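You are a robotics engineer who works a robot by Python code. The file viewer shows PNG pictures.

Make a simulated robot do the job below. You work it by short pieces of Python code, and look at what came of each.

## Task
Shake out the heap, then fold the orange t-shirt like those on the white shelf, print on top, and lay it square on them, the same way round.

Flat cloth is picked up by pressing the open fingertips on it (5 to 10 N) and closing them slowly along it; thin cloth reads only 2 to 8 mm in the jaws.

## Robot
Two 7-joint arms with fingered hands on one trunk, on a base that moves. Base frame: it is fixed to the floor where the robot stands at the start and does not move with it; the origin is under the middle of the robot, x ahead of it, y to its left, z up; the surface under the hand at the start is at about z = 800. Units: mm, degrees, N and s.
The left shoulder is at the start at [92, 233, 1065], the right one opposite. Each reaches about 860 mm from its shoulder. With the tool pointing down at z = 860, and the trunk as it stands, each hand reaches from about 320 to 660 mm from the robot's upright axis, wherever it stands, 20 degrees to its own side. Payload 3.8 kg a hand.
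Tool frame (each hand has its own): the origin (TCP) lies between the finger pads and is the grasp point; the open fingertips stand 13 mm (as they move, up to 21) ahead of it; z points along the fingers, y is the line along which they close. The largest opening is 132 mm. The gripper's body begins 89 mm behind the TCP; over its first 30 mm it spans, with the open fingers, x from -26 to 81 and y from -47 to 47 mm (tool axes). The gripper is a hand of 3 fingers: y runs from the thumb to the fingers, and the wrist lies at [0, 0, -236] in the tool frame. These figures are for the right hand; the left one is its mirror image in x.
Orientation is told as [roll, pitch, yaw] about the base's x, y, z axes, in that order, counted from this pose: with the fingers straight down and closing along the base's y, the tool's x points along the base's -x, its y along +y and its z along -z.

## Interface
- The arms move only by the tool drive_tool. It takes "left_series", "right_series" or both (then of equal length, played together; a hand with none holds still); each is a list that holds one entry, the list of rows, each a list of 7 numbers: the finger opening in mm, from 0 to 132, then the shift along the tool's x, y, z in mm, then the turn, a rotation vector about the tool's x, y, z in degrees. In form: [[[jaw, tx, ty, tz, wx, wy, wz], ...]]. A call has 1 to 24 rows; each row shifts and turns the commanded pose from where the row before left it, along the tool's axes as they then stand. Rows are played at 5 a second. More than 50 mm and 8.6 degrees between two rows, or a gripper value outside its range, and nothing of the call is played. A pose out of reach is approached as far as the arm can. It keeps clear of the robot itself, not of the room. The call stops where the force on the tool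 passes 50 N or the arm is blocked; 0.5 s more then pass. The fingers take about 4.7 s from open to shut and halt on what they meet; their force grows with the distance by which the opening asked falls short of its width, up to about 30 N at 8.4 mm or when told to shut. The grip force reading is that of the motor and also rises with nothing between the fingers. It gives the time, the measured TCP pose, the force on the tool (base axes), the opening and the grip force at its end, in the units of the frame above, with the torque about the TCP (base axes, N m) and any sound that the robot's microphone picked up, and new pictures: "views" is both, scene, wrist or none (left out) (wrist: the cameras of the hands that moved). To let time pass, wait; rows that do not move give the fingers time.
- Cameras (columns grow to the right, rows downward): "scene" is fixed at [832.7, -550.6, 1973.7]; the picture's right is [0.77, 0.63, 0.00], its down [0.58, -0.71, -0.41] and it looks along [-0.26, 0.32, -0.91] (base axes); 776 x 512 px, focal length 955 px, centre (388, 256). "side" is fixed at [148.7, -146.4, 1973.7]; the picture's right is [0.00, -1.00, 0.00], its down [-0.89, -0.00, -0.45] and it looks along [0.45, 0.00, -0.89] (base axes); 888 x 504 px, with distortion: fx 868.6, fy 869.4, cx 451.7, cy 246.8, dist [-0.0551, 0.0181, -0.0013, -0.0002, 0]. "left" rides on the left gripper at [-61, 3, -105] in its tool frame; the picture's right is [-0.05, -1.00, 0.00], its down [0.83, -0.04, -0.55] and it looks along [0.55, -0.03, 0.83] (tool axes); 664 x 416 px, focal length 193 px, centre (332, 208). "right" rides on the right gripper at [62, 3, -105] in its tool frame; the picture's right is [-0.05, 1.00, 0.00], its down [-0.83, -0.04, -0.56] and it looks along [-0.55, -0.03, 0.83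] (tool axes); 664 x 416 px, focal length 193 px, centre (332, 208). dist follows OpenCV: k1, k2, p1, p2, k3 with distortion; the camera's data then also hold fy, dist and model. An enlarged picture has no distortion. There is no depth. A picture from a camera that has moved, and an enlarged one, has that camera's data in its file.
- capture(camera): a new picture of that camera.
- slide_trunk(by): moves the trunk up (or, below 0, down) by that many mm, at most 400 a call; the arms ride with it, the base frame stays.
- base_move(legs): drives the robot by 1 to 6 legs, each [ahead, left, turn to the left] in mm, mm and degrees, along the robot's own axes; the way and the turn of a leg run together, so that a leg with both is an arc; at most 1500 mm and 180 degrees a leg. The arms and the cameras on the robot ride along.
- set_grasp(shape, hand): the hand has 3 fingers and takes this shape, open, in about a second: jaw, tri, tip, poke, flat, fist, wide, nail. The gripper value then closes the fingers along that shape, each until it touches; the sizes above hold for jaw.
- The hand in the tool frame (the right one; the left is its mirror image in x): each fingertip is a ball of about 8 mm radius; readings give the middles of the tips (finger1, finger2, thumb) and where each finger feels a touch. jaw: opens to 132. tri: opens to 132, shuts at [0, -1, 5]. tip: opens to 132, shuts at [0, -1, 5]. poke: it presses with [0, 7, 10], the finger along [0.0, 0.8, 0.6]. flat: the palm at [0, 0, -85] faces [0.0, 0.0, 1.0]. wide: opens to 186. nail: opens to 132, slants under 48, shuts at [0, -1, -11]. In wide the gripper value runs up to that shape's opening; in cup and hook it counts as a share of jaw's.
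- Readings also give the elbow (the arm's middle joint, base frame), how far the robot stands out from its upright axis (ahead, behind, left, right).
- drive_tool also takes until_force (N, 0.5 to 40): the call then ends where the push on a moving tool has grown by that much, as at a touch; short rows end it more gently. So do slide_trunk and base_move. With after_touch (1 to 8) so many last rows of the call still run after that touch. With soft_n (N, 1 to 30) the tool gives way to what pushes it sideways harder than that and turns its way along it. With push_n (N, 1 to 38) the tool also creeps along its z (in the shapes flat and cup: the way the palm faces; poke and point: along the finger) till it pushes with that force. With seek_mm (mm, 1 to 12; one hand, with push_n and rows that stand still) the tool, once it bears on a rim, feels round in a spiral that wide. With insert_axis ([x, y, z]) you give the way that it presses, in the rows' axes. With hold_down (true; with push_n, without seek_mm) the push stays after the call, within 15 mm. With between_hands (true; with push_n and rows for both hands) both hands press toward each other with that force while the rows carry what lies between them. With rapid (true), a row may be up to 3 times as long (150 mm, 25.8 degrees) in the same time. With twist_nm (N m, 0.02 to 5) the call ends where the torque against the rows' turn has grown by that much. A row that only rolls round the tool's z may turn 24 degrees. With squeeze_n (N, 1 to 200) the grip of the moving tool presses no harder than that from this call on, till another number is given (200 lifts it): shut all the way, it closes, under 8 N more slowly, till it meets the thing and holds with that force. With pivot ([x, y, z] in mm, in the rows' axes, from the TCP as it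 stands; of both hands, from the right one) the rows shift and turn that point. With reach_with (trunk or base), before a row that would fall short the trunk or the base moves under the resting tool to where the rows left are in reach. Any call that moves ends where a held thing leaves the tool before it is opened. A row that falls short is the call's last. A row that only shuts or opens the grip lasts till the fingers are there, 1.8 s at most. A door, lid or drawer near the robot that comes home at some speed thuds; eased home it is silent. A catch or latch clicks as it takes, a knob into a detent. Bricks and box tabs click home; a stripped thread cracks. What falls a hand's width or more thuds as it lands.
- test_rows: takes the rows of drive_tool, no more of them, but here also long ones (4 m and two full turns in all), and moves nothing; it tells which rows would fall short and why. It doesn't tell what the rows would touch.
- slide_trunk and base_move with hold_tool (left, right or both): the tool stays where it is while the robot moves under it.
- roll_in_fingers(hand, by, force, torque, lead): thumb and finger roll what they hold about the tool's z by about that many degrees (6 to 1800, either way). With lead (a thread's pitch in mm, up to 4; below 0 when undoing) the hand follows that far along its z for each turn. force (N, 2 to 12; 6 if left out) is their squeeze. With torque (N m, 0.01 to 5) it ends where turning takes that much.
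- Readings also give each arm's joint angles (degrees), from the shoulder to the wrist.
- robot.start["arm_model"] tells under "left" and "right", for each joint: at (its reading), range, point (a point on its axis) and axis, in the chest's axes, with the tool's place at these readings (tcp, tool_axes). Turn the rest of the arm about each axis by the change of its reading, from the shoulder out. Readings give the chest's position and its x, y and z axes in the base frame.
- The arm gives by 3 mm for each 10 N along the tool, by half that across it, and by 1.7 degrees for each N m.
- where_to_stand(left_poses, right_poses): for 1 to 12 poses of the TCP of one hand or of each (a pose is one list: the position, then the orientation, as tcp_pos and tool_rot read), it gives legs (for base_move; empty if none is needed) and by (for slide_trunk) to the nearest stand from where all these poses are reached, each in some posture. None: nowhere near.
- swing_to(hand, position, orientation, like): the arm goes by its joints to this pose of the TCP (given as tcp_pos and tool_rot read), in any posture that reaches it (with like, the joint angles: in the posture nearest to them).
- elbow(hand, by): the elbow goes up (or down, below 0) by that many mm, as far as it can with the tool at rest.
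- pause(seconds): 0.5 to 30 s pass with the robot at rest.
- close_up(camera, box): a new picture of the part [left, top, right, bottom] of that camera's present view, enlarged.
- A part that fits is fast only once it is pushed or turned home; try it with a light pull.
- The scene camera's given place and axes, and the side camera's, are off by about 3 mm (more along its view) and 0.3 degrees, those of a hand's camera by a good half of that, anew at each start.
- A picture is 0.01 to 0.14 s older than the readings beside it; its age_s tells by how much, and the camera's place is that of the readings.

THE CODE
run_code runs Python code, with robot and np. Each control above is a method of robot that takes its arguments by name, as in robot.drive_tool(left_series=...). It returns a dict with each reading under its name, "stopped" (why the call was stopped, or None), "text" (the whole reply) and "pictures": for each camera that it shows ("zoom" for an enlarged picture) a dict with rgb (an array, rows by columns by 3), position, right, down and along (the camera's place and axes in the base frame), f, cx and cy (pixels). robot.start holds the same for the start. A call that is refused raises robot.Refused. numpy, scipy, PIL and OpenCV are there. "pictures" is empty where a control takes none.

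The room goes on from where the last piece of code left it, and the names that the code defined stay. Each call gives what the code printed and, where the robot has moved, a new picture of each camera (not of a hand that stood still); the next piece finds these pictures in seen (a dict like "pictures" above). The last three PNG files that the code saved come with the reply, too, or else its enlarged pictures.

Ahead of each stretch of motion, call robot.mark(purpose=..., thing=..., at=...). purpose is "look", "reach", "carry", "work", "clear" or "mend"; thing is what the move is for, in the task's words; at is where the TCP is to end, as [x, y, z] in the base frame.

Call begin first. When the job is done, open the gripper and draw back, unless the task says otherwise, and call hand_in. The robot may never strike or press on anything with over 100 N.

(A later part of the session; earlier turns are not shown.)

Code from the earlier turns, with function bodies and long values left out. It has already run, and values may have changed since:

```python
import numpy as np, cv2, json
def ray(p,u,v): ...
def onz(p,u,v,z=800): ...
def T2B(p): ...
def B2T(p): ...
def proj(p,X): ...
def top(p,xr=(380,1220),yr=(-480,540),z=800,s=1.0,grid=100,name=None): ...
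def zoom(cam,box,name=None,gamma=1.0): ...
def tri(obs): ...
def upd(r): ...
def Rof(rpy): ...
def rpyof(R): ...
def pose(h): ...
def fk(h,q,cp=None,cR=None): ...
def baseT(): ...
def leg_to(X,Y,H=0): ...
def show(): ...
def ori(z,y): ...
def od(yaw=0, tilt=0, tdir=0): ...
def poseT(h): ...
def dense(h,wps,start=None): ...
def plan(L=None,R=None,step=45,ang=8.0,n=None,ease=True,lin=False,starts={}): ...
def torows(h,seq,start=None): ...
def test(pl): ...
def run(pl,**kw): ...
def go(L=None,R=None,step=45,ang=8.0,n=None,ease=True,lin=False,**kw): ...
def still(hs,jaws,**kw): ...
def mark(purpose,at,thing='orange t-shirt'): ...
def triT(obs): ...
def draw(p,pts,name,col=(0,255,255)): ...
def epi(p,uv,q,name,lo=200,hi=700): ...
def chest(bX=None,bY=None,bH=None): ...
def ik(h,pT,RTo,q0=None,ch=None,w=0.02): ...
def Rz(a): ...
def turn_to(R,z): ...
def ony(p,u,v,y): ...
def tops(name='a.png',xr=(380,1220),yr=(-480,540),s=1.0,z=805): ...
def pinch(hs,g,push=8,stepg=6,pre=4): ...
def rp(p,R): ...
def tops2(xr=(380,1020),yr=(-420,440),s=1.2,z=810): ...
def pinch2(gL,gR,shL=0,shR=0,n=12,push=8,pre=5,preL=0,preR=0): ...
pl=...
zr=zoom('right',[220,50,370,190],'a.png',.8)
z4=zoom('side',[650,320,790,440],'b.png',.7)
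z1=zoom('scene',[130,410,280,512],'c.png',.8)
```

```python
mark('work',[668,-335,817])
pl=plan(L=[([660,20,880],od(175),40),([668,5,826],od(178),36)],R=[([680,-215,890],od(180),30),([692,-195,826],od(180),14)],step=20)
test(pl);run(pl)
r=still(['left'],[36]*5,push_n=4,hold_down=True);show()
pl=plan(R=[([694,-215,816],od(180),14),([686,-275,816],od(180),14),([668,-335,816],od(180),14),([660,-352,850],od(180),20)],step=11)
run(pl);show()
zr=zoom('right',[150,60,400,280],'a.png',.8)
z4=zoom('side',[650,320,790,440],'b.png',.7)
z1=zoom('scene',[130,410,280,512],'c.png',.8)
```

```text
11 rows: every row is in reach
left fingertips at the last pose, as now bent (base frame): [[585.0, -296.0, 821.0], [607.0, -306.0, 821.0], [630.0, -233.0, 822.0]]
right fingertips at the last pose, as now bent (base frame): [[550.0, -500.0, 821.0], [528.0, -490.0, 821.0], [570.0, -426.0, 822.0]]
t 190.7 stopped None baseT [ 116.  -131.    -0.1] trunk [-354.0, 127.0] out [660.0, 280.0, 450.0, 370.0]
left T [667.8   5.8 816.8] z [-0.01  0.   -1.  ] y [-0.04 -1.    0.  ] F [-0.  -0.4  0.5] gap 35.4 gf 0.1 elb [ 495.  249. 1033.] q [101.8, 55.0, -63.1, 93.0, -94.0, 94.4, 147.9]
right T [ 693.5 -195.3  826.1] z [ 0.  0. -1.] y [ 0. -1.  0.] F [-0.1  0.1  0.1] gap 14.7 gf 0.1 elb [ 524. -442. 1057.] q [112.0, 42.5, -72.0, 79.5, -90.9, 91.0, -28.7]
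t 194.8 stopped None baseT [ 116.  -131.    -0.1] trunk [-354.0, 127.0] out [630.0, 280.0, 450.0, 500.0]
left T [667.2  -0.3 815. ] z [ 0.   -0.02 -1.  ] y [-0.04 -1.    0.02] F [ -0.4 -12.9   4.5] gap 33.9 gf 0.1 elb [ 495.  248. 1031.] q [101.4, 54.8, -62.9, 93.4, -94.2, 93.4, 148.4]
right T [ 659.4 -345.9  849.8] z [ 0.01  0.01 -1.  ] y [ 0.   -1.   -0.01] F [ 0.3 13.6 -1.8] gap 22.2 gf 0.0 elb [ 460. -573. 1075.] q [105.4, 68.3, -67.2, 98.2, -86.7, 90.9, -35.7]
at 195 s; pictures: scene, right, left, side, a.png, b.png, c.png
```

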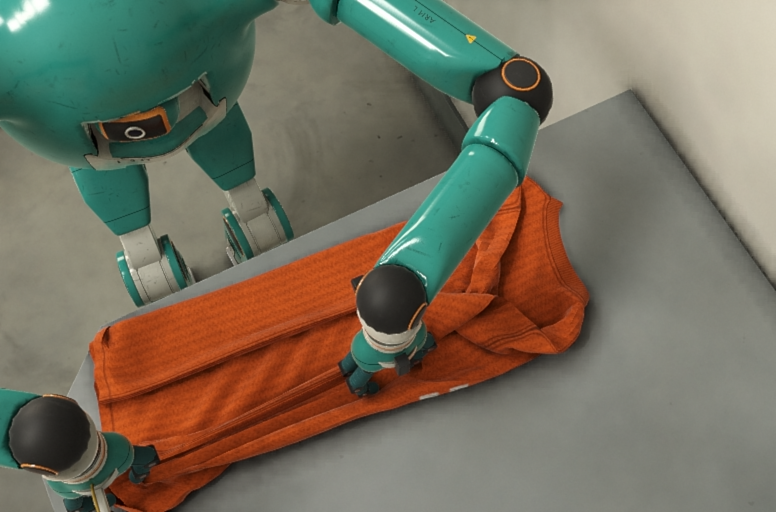

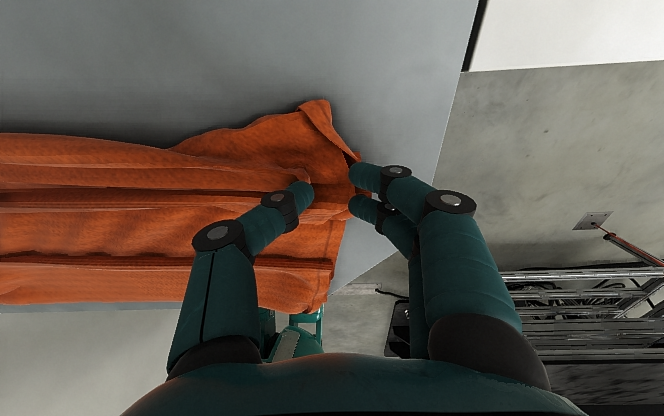

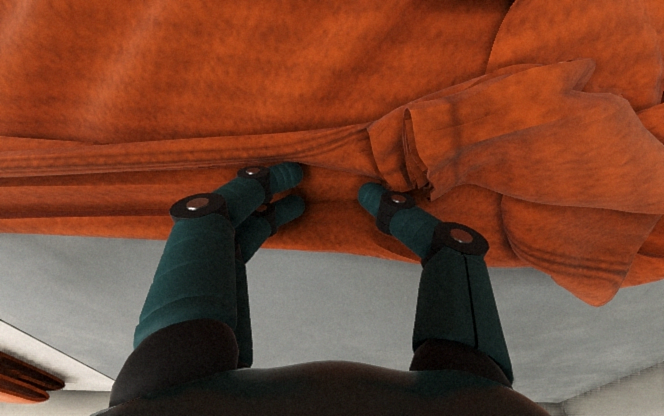

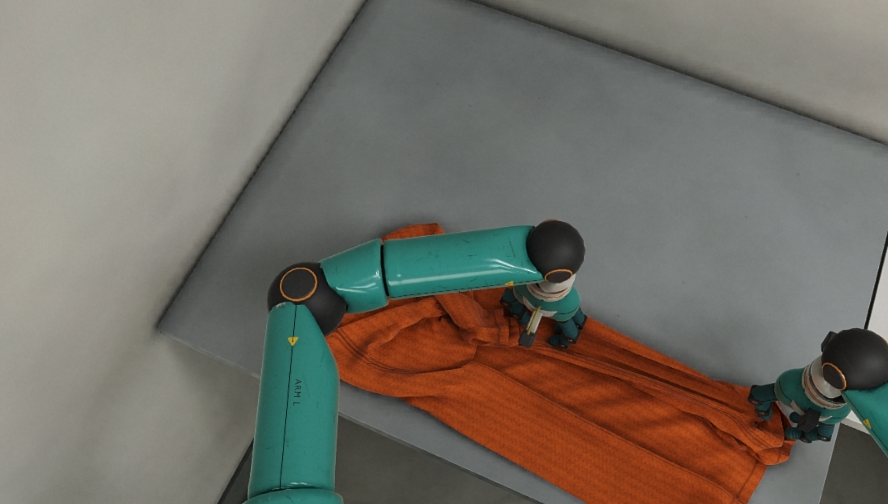

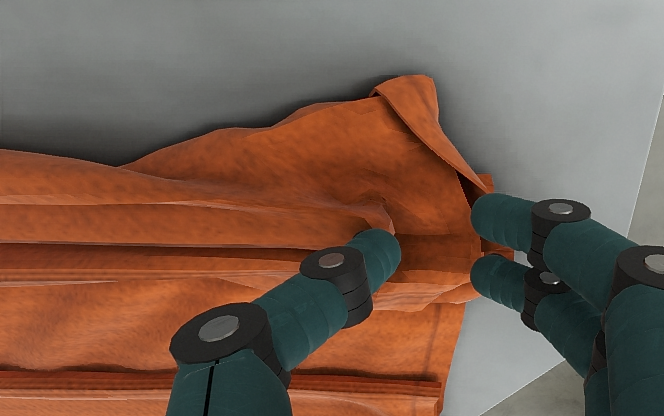

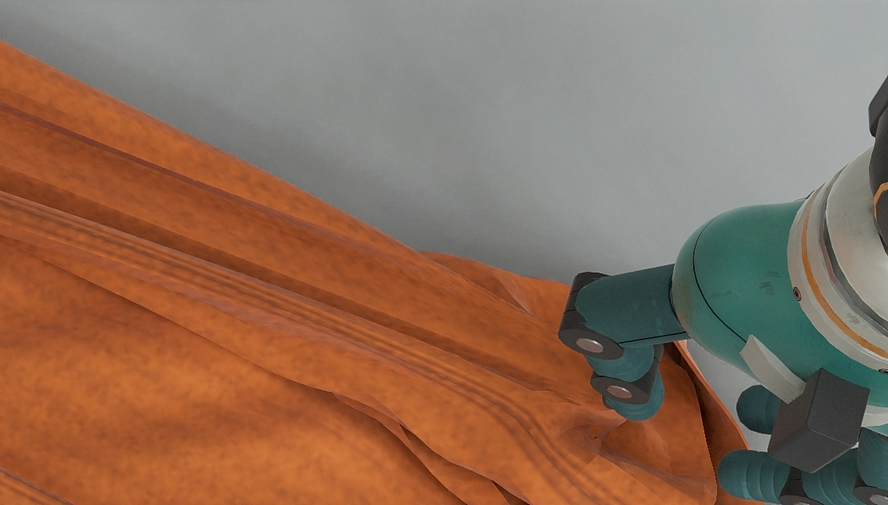

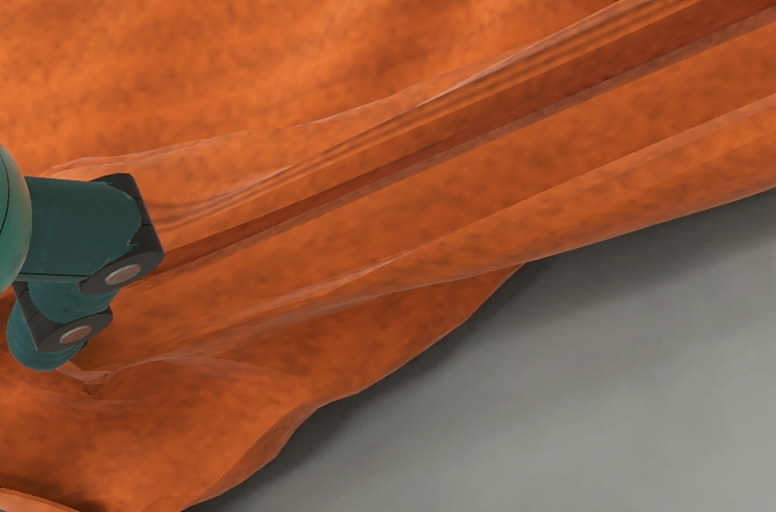

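```python
mark('mend',[664,-300,880])
go(R=[([662,-325,846],None,22),([664,-305,856],None,26)],step=8);show()
zr=zoom('right',[200,100,420,270],'a.png',.8)
```

```text
t 197.3 stopped None baseT [ 116.  -131.    -0.1] trunk [-354.0, 127.0] out [640.0, 280.0, 450.0, 480.0]
left T [667.9   3.5 813.9] z [ 0.   -0.01 -1.  ] y [-0.03 -1.    0.01] F [-0.2 -3.8  2.9] gap 33.0 gf 3.6 elb [ 495.  249. 1031.] q [101.5, 55.0, -63.0, 93.3, -94.3, 93.8, 148.4]
right T [ 664.  -310.4  854.8] z [ 0.    0.01 -1.  ] y [ 0.   -1.   -0.01] F [-0.2  3.9 -1. ] gap 24.9 gf 0.0 elb [ 479. -547. 1077.] q [108.8, 62.9, -69.0, 95.7, -86.5, 92.1, -32.3]
at 198 s; pictures: scene, right, left, side, a.png
```

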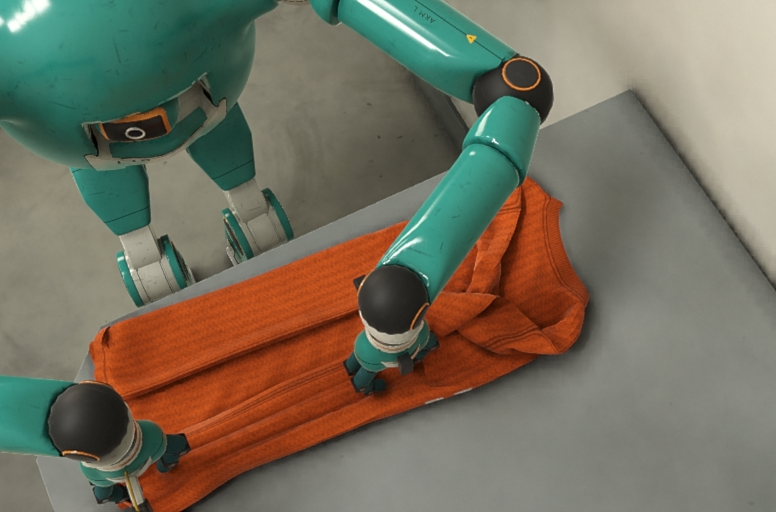

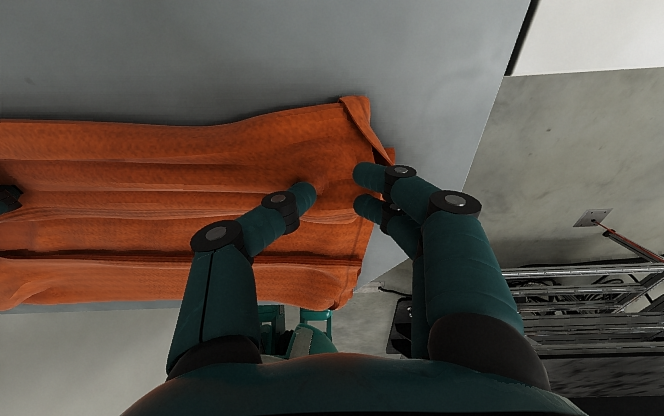

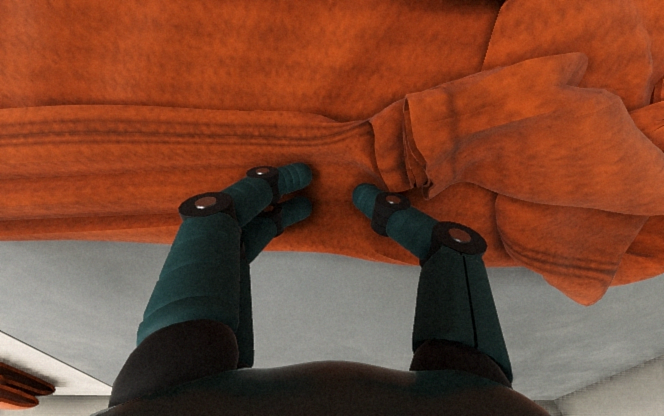

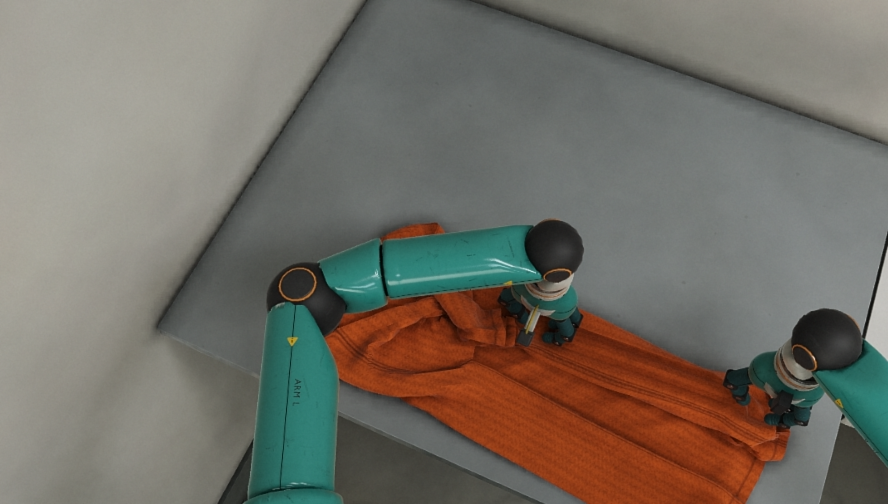

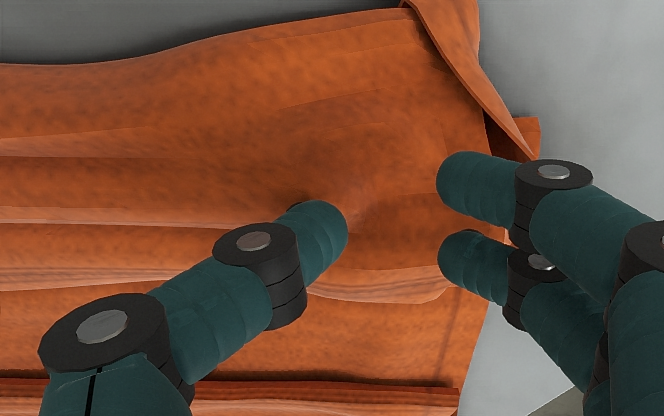

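```python
go(R=[([664,-303,842],None,64)],n=8,ease=False);show()
zr=zoom('right',[170,80,470,290],'a.png',.8)
```

```text
t 199.6 stopped None baseT [ 116.  -131.    -0.1] trunk [-354.0, 127.0] out [640.0, 280.0, 450.0, 470.0]
left T [667.8   4.8 814.2] z [ 0. -0. -1.] y [-0.03 -1.    0.  ] F [-0.3 -2.   4.2] gap 27.6 gf 0.7 elb [ 495.  249. 1031.] q [101.5, 55.1, -63.0, 93.3, -94.3, 94.0, 148.4]
right T [ 664.1 -303.9  842.5] z [ 0.  0. -1.] y [-0. -1. -0.] F [-0.1  0.1  0. ] gap 63.0 gf 0.1 elb [ 483. -542. 1071.] q [108.0, 61.6, -69.5, 95.5, -87.6, 91.2, -31.6]
at 200 s; pictures: scene, right, left, side, a.png
```

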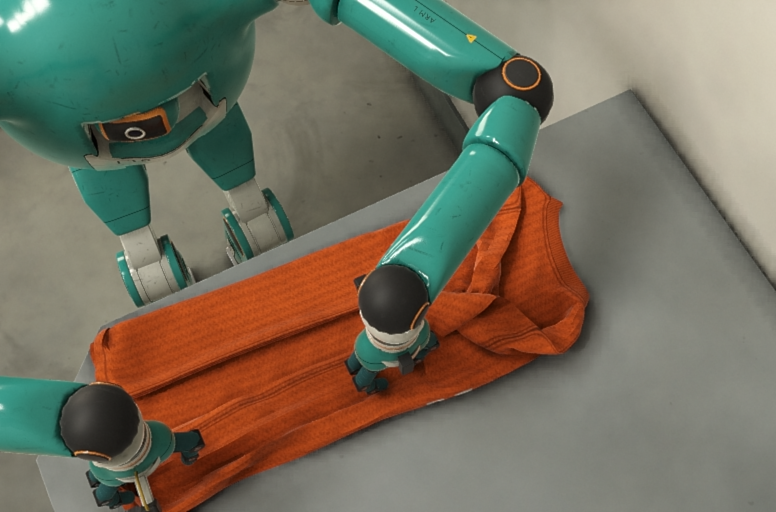

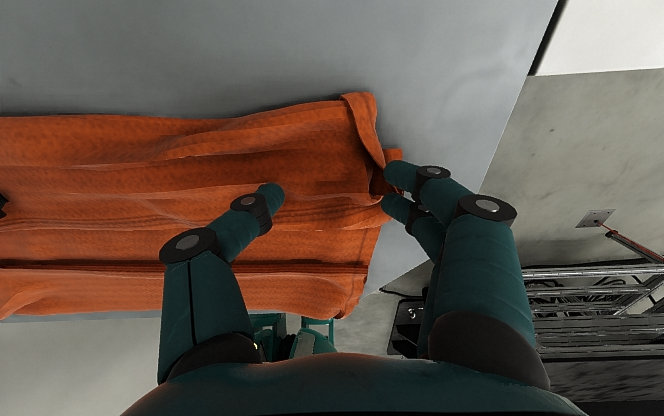

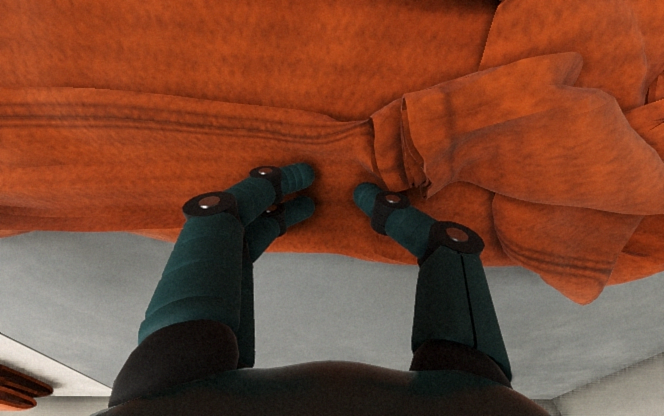

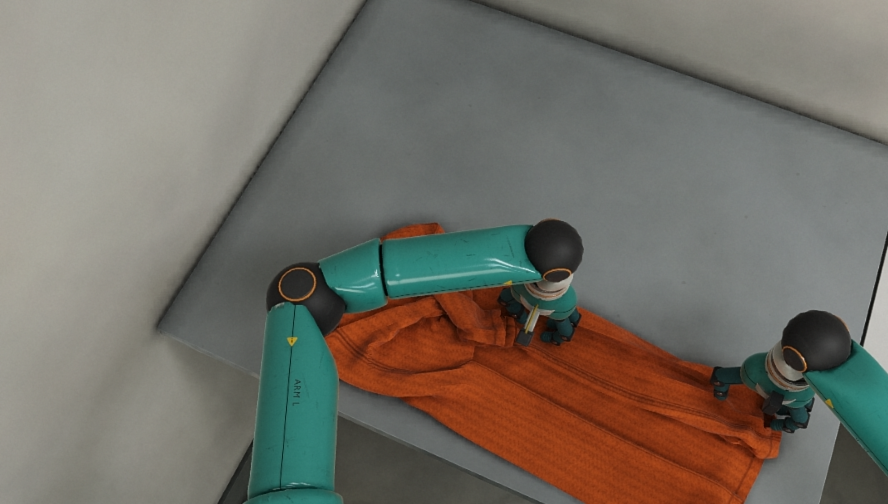

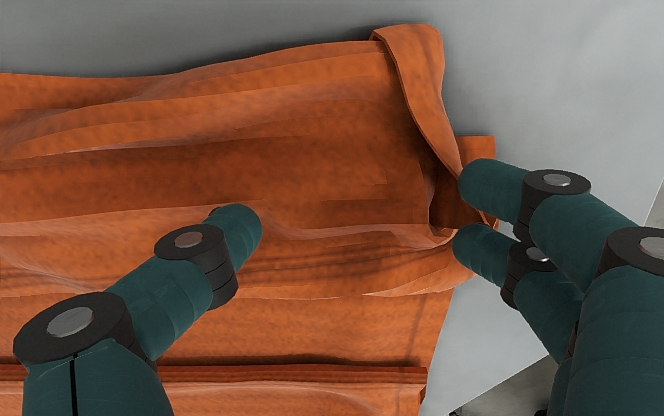

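```python
mark('clear',[560,60,950])
pl=plan(L=[([668,5,832],None,48),([660,10,880],None,60),([560,40,960],od(180),66)],R=[([664,-303,860],None,64),([668,-300,900],None,64),([700,-330,960],od(180),66)],step=20)
run(pl);show()
a,b=tops2(xr=(380,900),yr=(-450,400))
```

```text
t 202.5 stopped None baseT [ 116.  -131.    -0.1] trunk [-354.0, 127.0] out [670.0, 280.0, 510.0, 460.0]
left T [559.9  41.1 958.5] z [ 0.  0. -1.] y [-0. -1. -0.] F [-0.2 -0.6 -0.4] gap 64.5 gf 0.1 elb [ 443.  309. 1133.] q [118.8, 73.7, -63.2, 115.8, -71.6, 100.2, 161.9]
right T [ 700.2 -329.6  960.2] z [ 0. -0. -1.] y [-0. -1.  0.] F [-0.3  0.1 -0.4] gap 64.5 gf 0.1 elb [ 487. -525. 1120.] q [119.2, 60.9, -65.6, 80.6, -82.3, 104.1, -41.6]
at 202 s; pictures: scene, right, left, side, a.png, b.png
```

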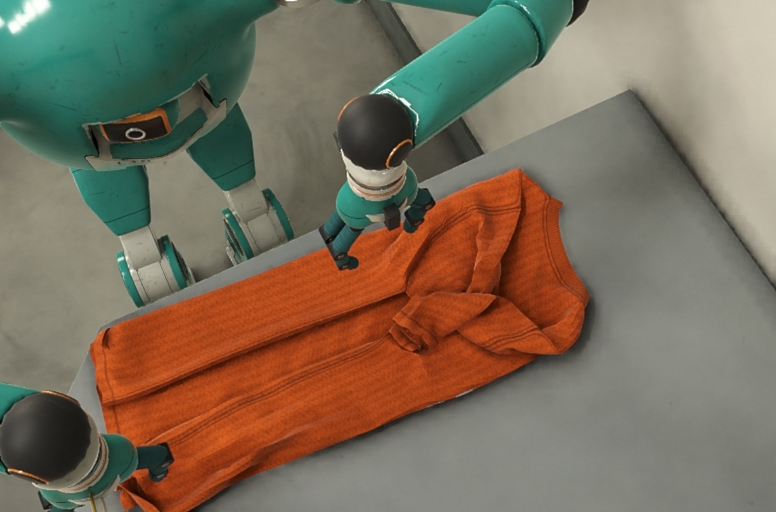

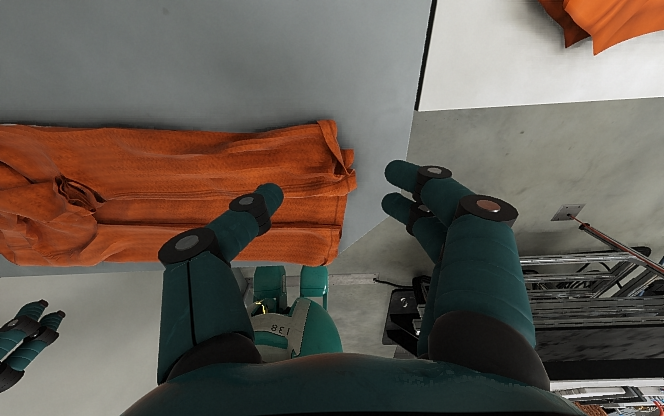

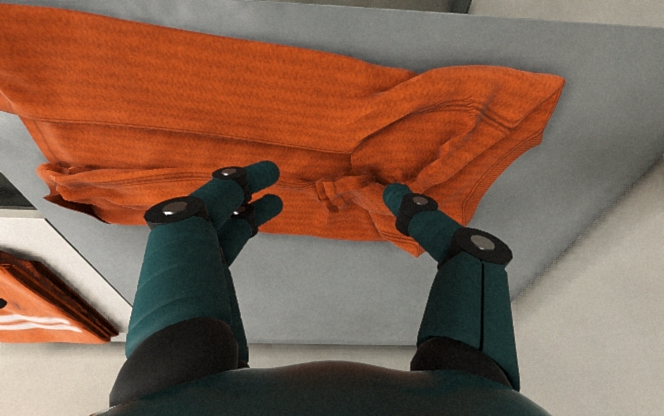

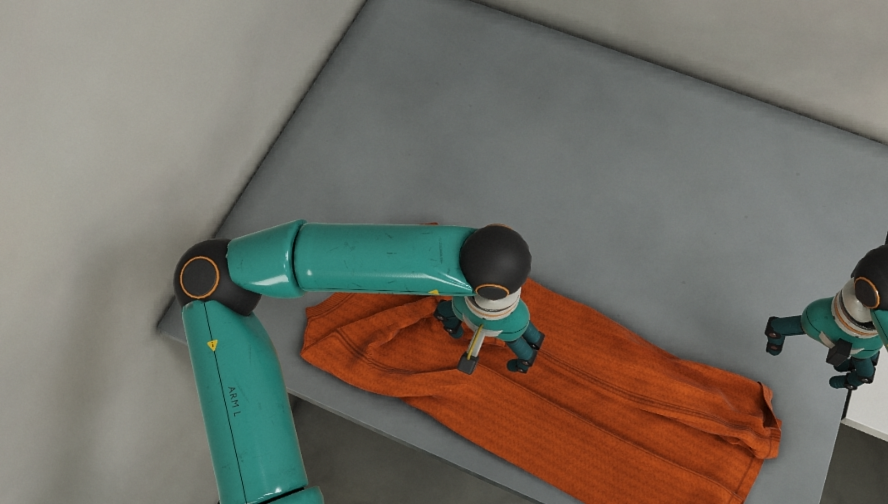

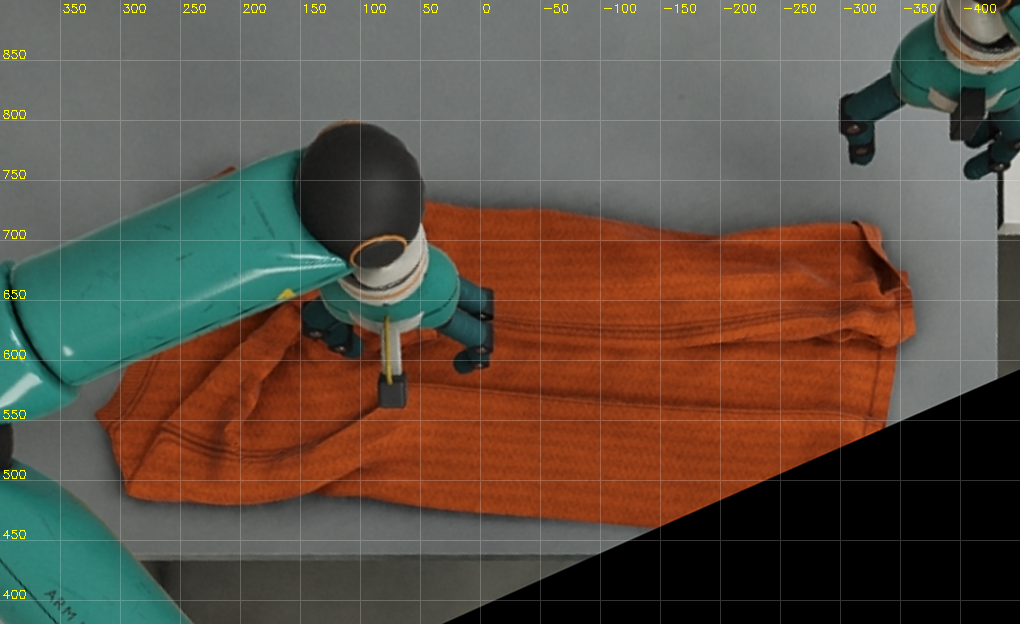

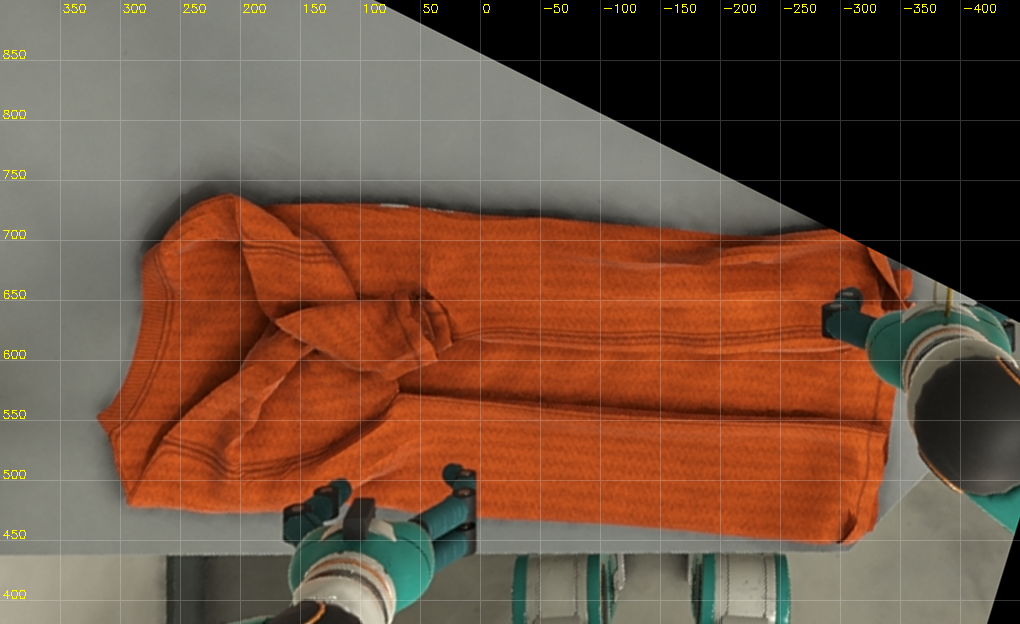

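```python
def relpose(p,R,b_from,b_to):
    # pose given for base b_to, expressed in the world while the base is at b_from
    d=b_from[2]-b_to[2];Rr=Rz(d);q=np.array(p,float)-[b_to[0],b_to[1],0]
    return Rr@q+[b_from[0],b_from[1],0],Rr@R
for bt in [(110,-80,45),(130,-90,45),(130,-110,50),(140,-110,55)]:
    ch=chest(*bt)
    for h,p,R_,q0 in [('left',(503,283,812),od(185),[102,55,-63,90,-94,94,120]),('right',(728,235,822),od(180),[107,50,-66,70,-92,92,0])]:
        q,e1,e2,el=ik(h,p,R_,q0,ch);print(bt,h,q.round(),round(e1,1),el.round())
```

```text
(110, -80, 45) left [115.  34. -75.  82. -90.  89. 122.] 0.0 [ 225.  393. 1053.]
(110, -80, 45) right [111.  51. -74.  60. -88.  89. -11.] 0.0 [ 641.  -51. 1062.]
(130, -90, 45) left [114.  38. -75.  87. -90.  89. 123.] 0.0 [ 227.  398. 1054.]
(130, -90, 45) right [112.  50. -75.  62. -88.  89.  -8.] 0.0 [ 658.  -56. 1062.]
(130, -110, 50) left [115.  32. -75.  78. -91.  89. 116.] 0.0 [ 215.  363. 1053.]
(130, -110, 50) right [110.  55. -74.  65. -88.  89.  -6.] 0.0 [ 668.  -58. 1063.]
(140, -110, 55) left [117.  26. -75.  74. -91.  89. 113.] 0.0 [ 211.  348. 1053.]
(140, -110, 55) right [107.  65. -73.  75. -87.  88.  -1.] 0.0 [ 694.  -62. 1066.]
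at 202 s; pictures: none, as the robot has not moved
```

```python
bt=(125,-115,50);b0=baseT()
pl_,Rl_=relpose((500,265,935),od(188),b0,bt);pr_,Rr_=relpose((725,200,945),od(180),b0,bt)
print(pl_.round(),pr_.round())
pl=plan(L=[(pl_,Rl_,58)],R=[(pr_,Rr_,60)],step=40)
r=test(pl)
mark('reach',[500,265,935])
run(pl);show()
r=upd(robot.base_move(legs=[leg_to(*bt)]));show()
a,b=tops2(xr=(380,900),yr=(-450,400))
```

```text
[ 648. -175.  935.] [ 743. -389.  945.]
8 rows: every row is in reach
left fingertips at the last pose, as now bent (base frame): [[480.0, -430.0, 930.0], [490.0, -452.0, 930.0], [560.0, -408.0, 931.0]]
right fingertips at the last pose, as now bent (base frame): [[484.0, -681.0, 940.0], [477.0, -658.0, 940.0], [559.0, -648.0, 941.0]]
t 204.5 stopped None baseT [ 116.  -131.    -0.1] trunk [-354.0, 127.0] out [690.0, 280.0, 310.0, 460.0]
left T [ 648.4 -175.2  934.7] z [-0.  0. -1.] y [-0.67 -0.74  0.  ] F [-0.2 -0.4 -0.4] gap 57.9 gf 0.0 elb [ 528.   93. 1116.] q [125.0, 31.7, -68.6, 74.5, -83.4, 100.1, 119.5]
right T [ 742.8 -390.2  944.2] z [ 0. -0. -1.] y [-0.77 -0.64  0.  ] F [-0.1  0.3 -0.1] gap 60.6 gf 0.0 elb [ 485. -528. 1118.] q [118.2, 61.4, -69.1, 67.9, -84.8, 101.7, -5.6]
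t 207.5 stopped None baseT [ 124.  -117.    50.4] trunk [-355.0, 126.0] out [690.0, 280.0, 310.0, 460.0]
left T [493.2 267.3 934.5] z [-0. -0. -1.] y [ 0.15 -0.99  0.  ] F [ 0.5 -0.6  0. ] gap 57.9 gf 0.1 elb [ 210.  345. 1116.] q [125.0, 31.9, -68.5, 74.8, -83.5, 100.0, 119.8]
right T [718.9 203.6 944.4] z [ 0. -0. -1.] y [ 0.01 -1.    0.  ] F [-0.1 -0.   0. ] gap 60.6 gf 0.0 elb [ 663.  -84. 1118.] q [118.2, 61.3, -69.1, 67.9, -84.8, 101.7, -5.7]
at 207 s; pictures: scene, right, left, side, a.png, b.png
```

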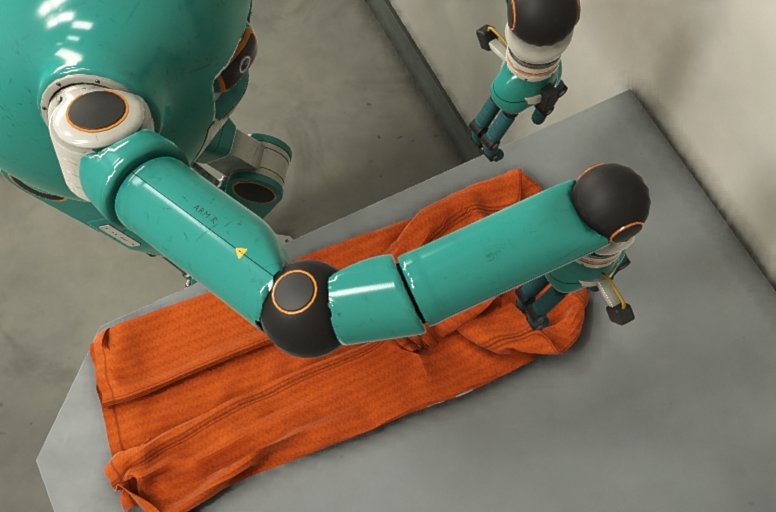

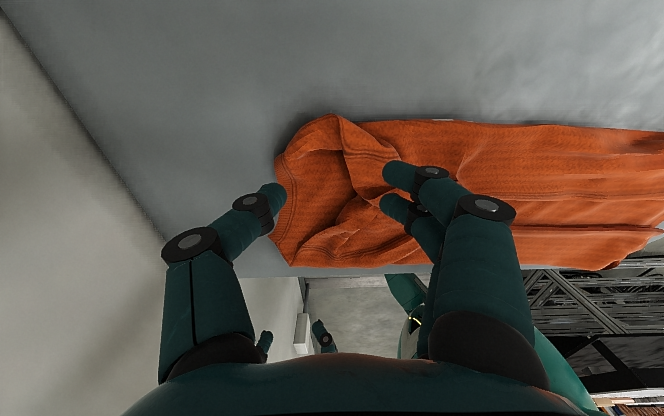

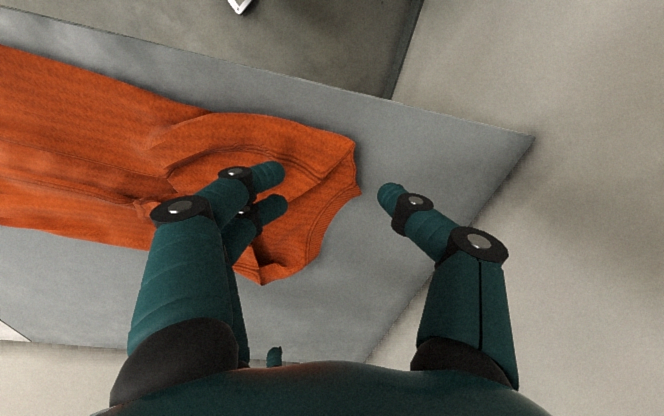

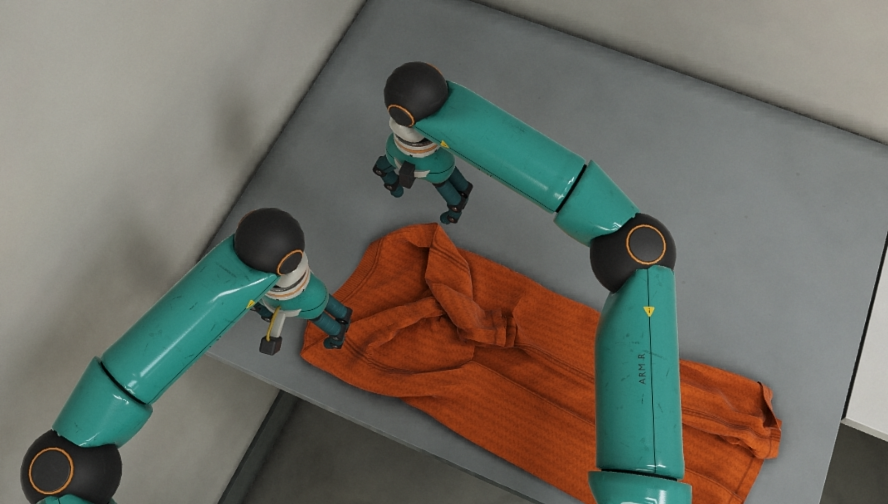

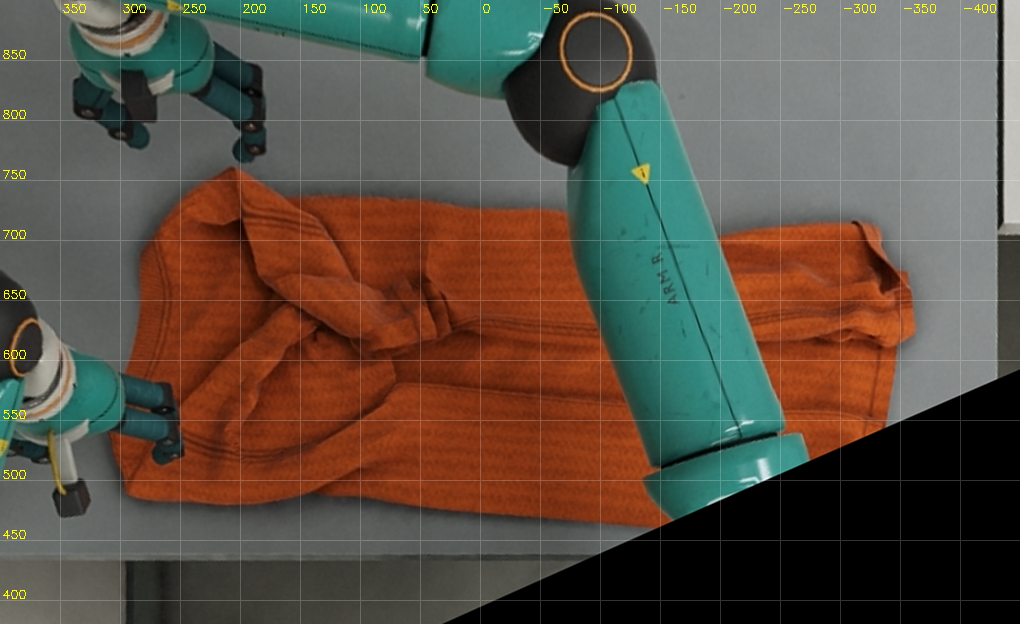

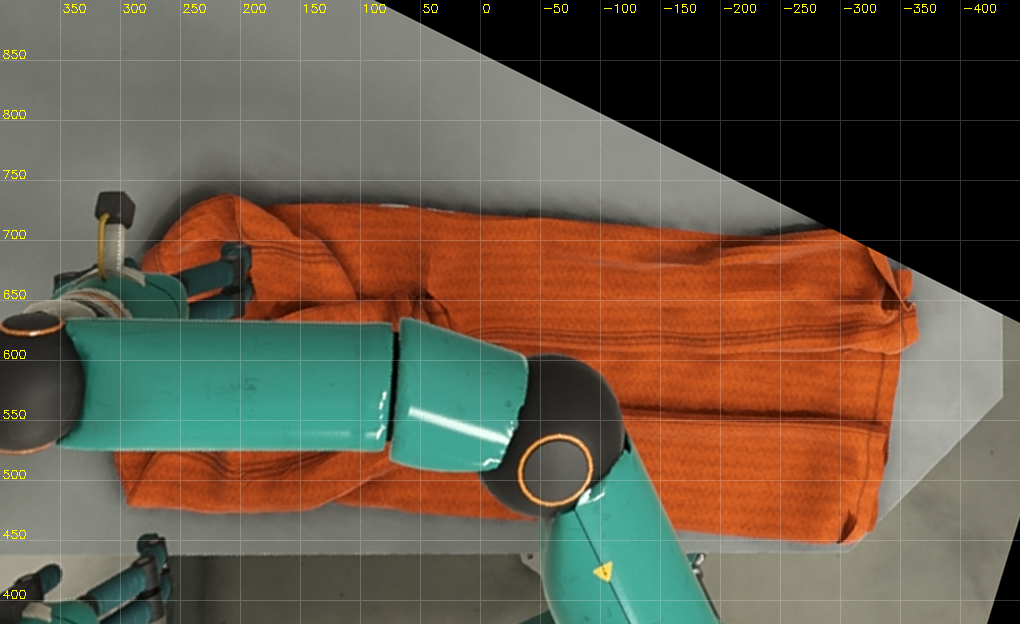

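```python
zr=zoom('right',[255,95,415,215],'a.png',.8)
z4=zoom('side',[350,205,500,305],'b.png',.7)
zl2=zoom('left',[230,100,390,300],'c.png',.8)
```

```text
at 207 s; pictures: a.png, b.png, c.png
```

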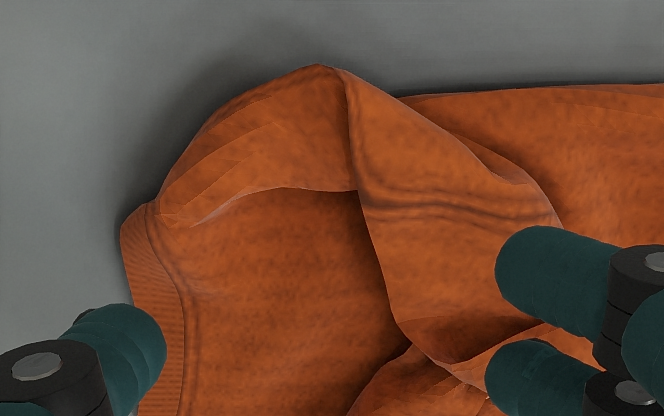

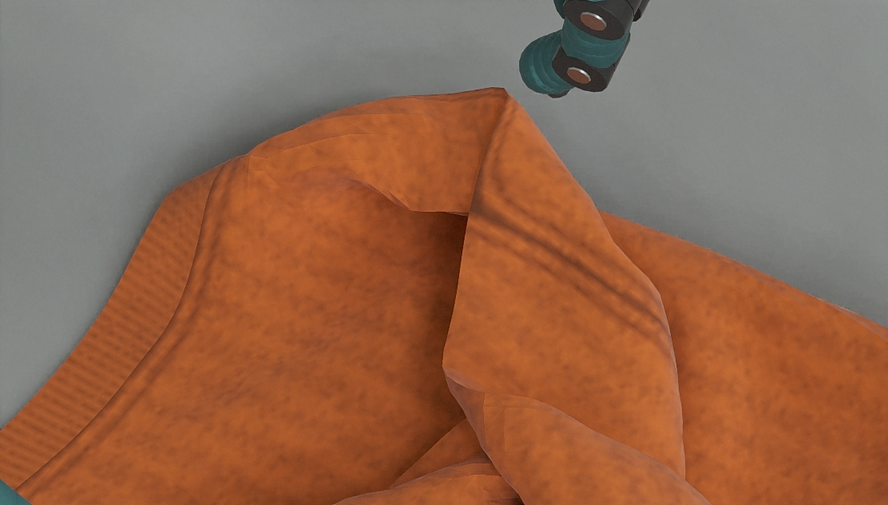

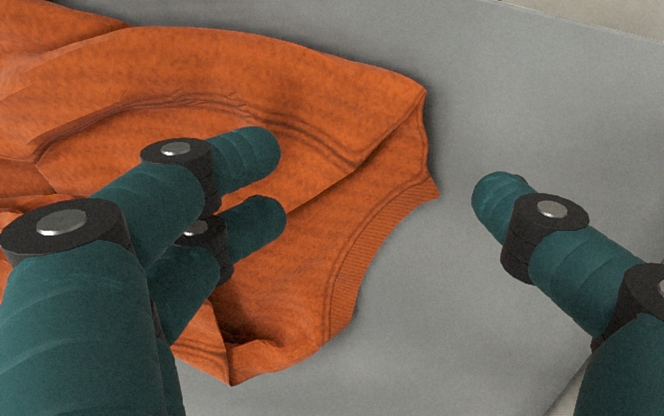

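```python
print('peak',triT([(zr,335,68),(z4,503,89),(zl2,232,385)]))
print('shoulder pt',triT([(zr,358,192),(z4,470,213)]))
print('hps',triT([(zr,152,202),(z4,222,168)]))
print('wall top mid',triT([(zr,230,105),(z4,360,105)]))
print('wall foot',triT([(zr,285,187),(z4,412,210)]))
print('armhole bend',triT([(zr,548,222),(z4,665,335)]))
print('near corner',triT([(zl2,425,90),(a,302,358)]))
print('near collar tip',triT([(zl2,440,195),(a,305,308)]))
print('near shoulder pt',triT([(zl2,358,165),(a,338,335)]))
```

```text
peak (array([750., 199., 835.]), array([1.1, 1.5, 1.4]))
shoulder pt (array([712., 193., 826.]), array([0.5, 0.5]))
hps (array([704., 271., 804.]), array([2.4, 2.4]))
wall top mid (array([737., 238., 813.]), array([4.1, 4.1]))
wall foot (array([711., 216., 813.]), array([2.5, 2.5]))
armhole bend (array([699., 127., 825.]), array([0.9, 0.9]))
near corner (array([496., 301., 772.]), array([1.2, 1.2]))
near collar tip (array([559., 327., 796.]), array([0., 0.]))
near shoulder pt (array([544., 265., 798.]), array([3.6, 3.6]))
at 207 s; pictures: none, as the robot has not moved
```

```python
mark('reach',[505,285,812])
pl=plan(L=[([504,284,870],od(190,3,-90),54),([505,285,826],od(190,3,-90),54)],R=[([727,217,880],od(172,3,-90),54),([728,219,828],od(172,3,-90),54)],step=22)
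test(pl);run(pl);show()
zoom('left',[170,60,500,280],'a.png',.8);zoom('right',[170,60,500,280],'b.png',.8)
```

```text
7 rows: every row is in reach
left fingertips at the last pose, as now bent (base frame): [[556.0, 20.0, 823.0], [580.0, 15.0, 823.0], [586.0, 90.0, 820.0]]
right fingertips at the last pose, as now bent (base frame): [[743.0, -137.0, 825.0], [723.0, -124.0, 825.0], [775.0, -64.0, 822.0]]
t 209.3 stopped None baseT [ 124.  -117.    50.4] trunk [-355.0, 126.0] out [710.0, 280.0, 310.0, 440.0]
left T [505.1 284.7 825.7] z [ 0.   -0.05 -1.  ] y [ 0.17 -0.98  0.05] F [ 0.1 -0.6 -0.2] gap 54.3 gf 0.1 elb [ 211.  349. 1055.] q [115.2, 29.7, -72.4, 71.1, -88.8, 90.7, 115.6]
right T [727.7 219.7 827.7] z [-0.   -0.05 -1.  ] y [-0.13 -0.99  0.05] F [0.  0.  0.2] gap 53.4 gf 0.0 elb [ 659.  -59. 1064.] q [109.1, 54.9, -72.4, 62.2, -89.1, 92.8, -0.1]
at 209 s; pictures: scene, right, left, side, a.png, b.png
```

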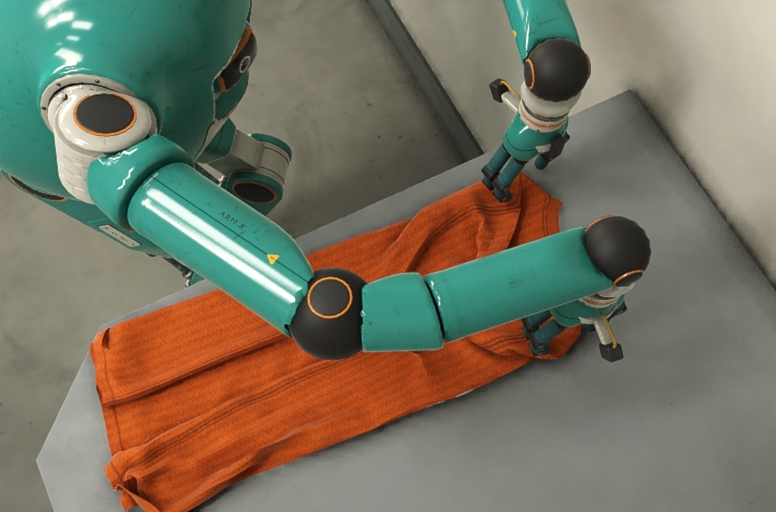

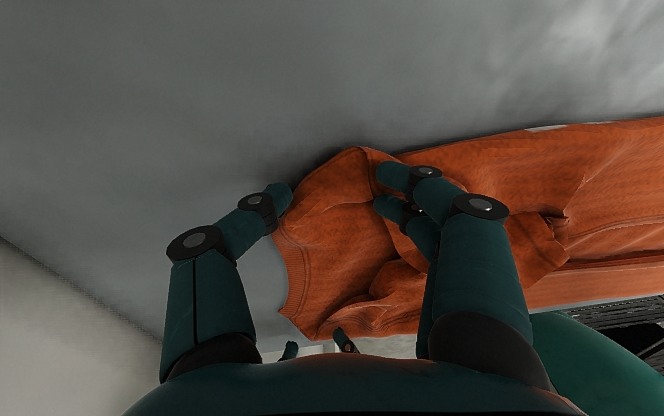

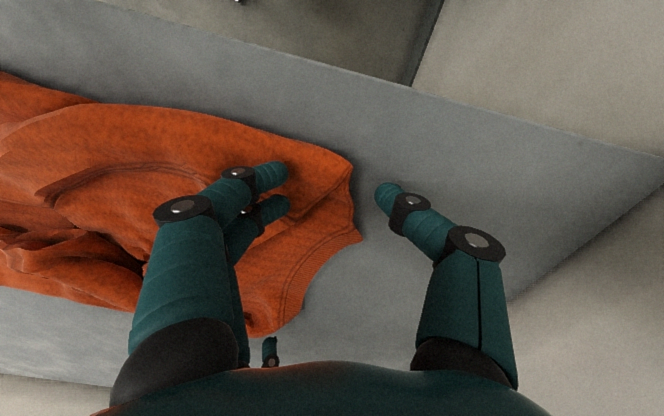

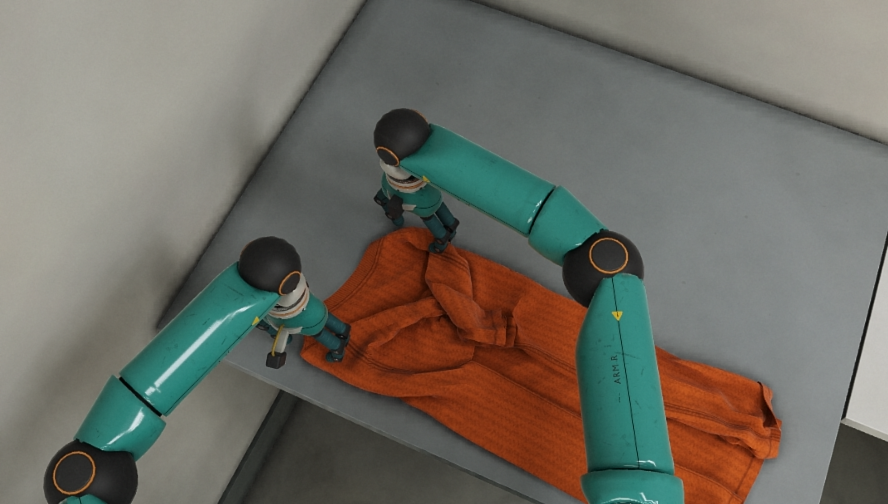

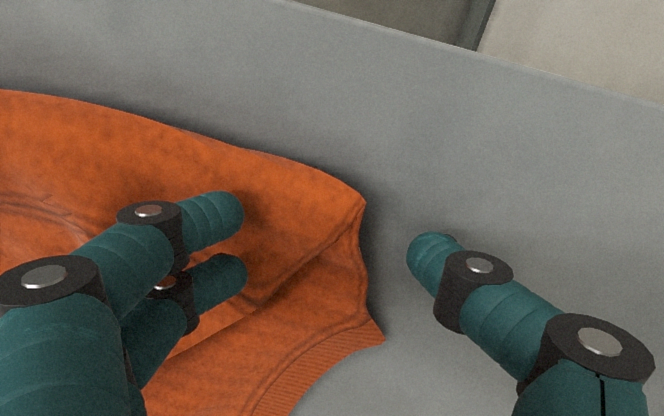

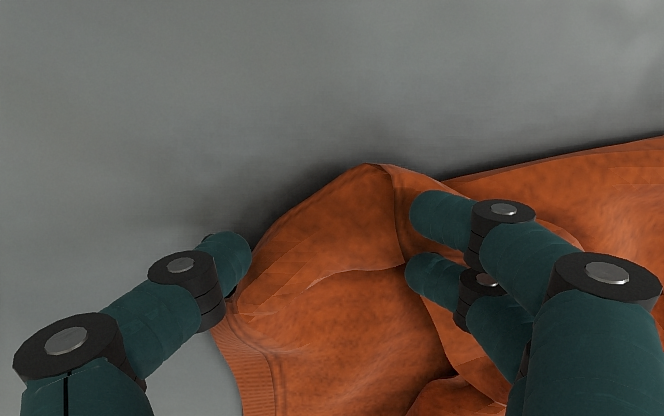

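```python
r=pinch2(54,54,0,0,n=10,pre=8,preR=3,preL=2,push=7);show()
zoom('left',[170,60,500,280],'a.png',.8);zoom('right',[170,60,500,280],'b.png',.8)
```

```text
left gap 12.0 tips [[-12.2, 10.6, 3.6], [12.5, 10.2, 3.0], [-0.3, -8.4, 1.4]] z 811.7 F [0.1, -2.7, 7.0]
right gap 10.8 tips [[11.9, 6.3, 2.0], [-12.0, 7.6, 3.0], [0.3, -5.9, -0.2]] z 810.6 F [-1.7, -0.5, 6.9]
t 216.1 stopped None baseT [ 124.  -117.    50.4] trunk [-355.0, 126.0] out [700.0, 280.0, 310.0, 440.0]
left T [505.6 280.2 811.7] z [ 0.   -0.06 -1.  ] y [ 0.17 -0.98  0.06] F [ 1.2 -2.4  7. ] gap 12.0 gf 29.9 elb [ 211.  349. 1047.] q [113.9, 29.1, -72.9, 71.3, -89.6, 89.2, 115.9]
right T [727.1 214.7 810.6] z [ 0.   -0.05 -1.  ] y [-0.13 -0.99  0.05] F [-1.3 -1.2  6.9] gap 10.8 gf 30.3 elb [ 661.  -64. 1055.] q [107.3, 55.4, -72.5, 63.5, -89.6, 91.0, 0.4]
at 218 s; pictures: scene, right, left, side, a.png, b.png
```

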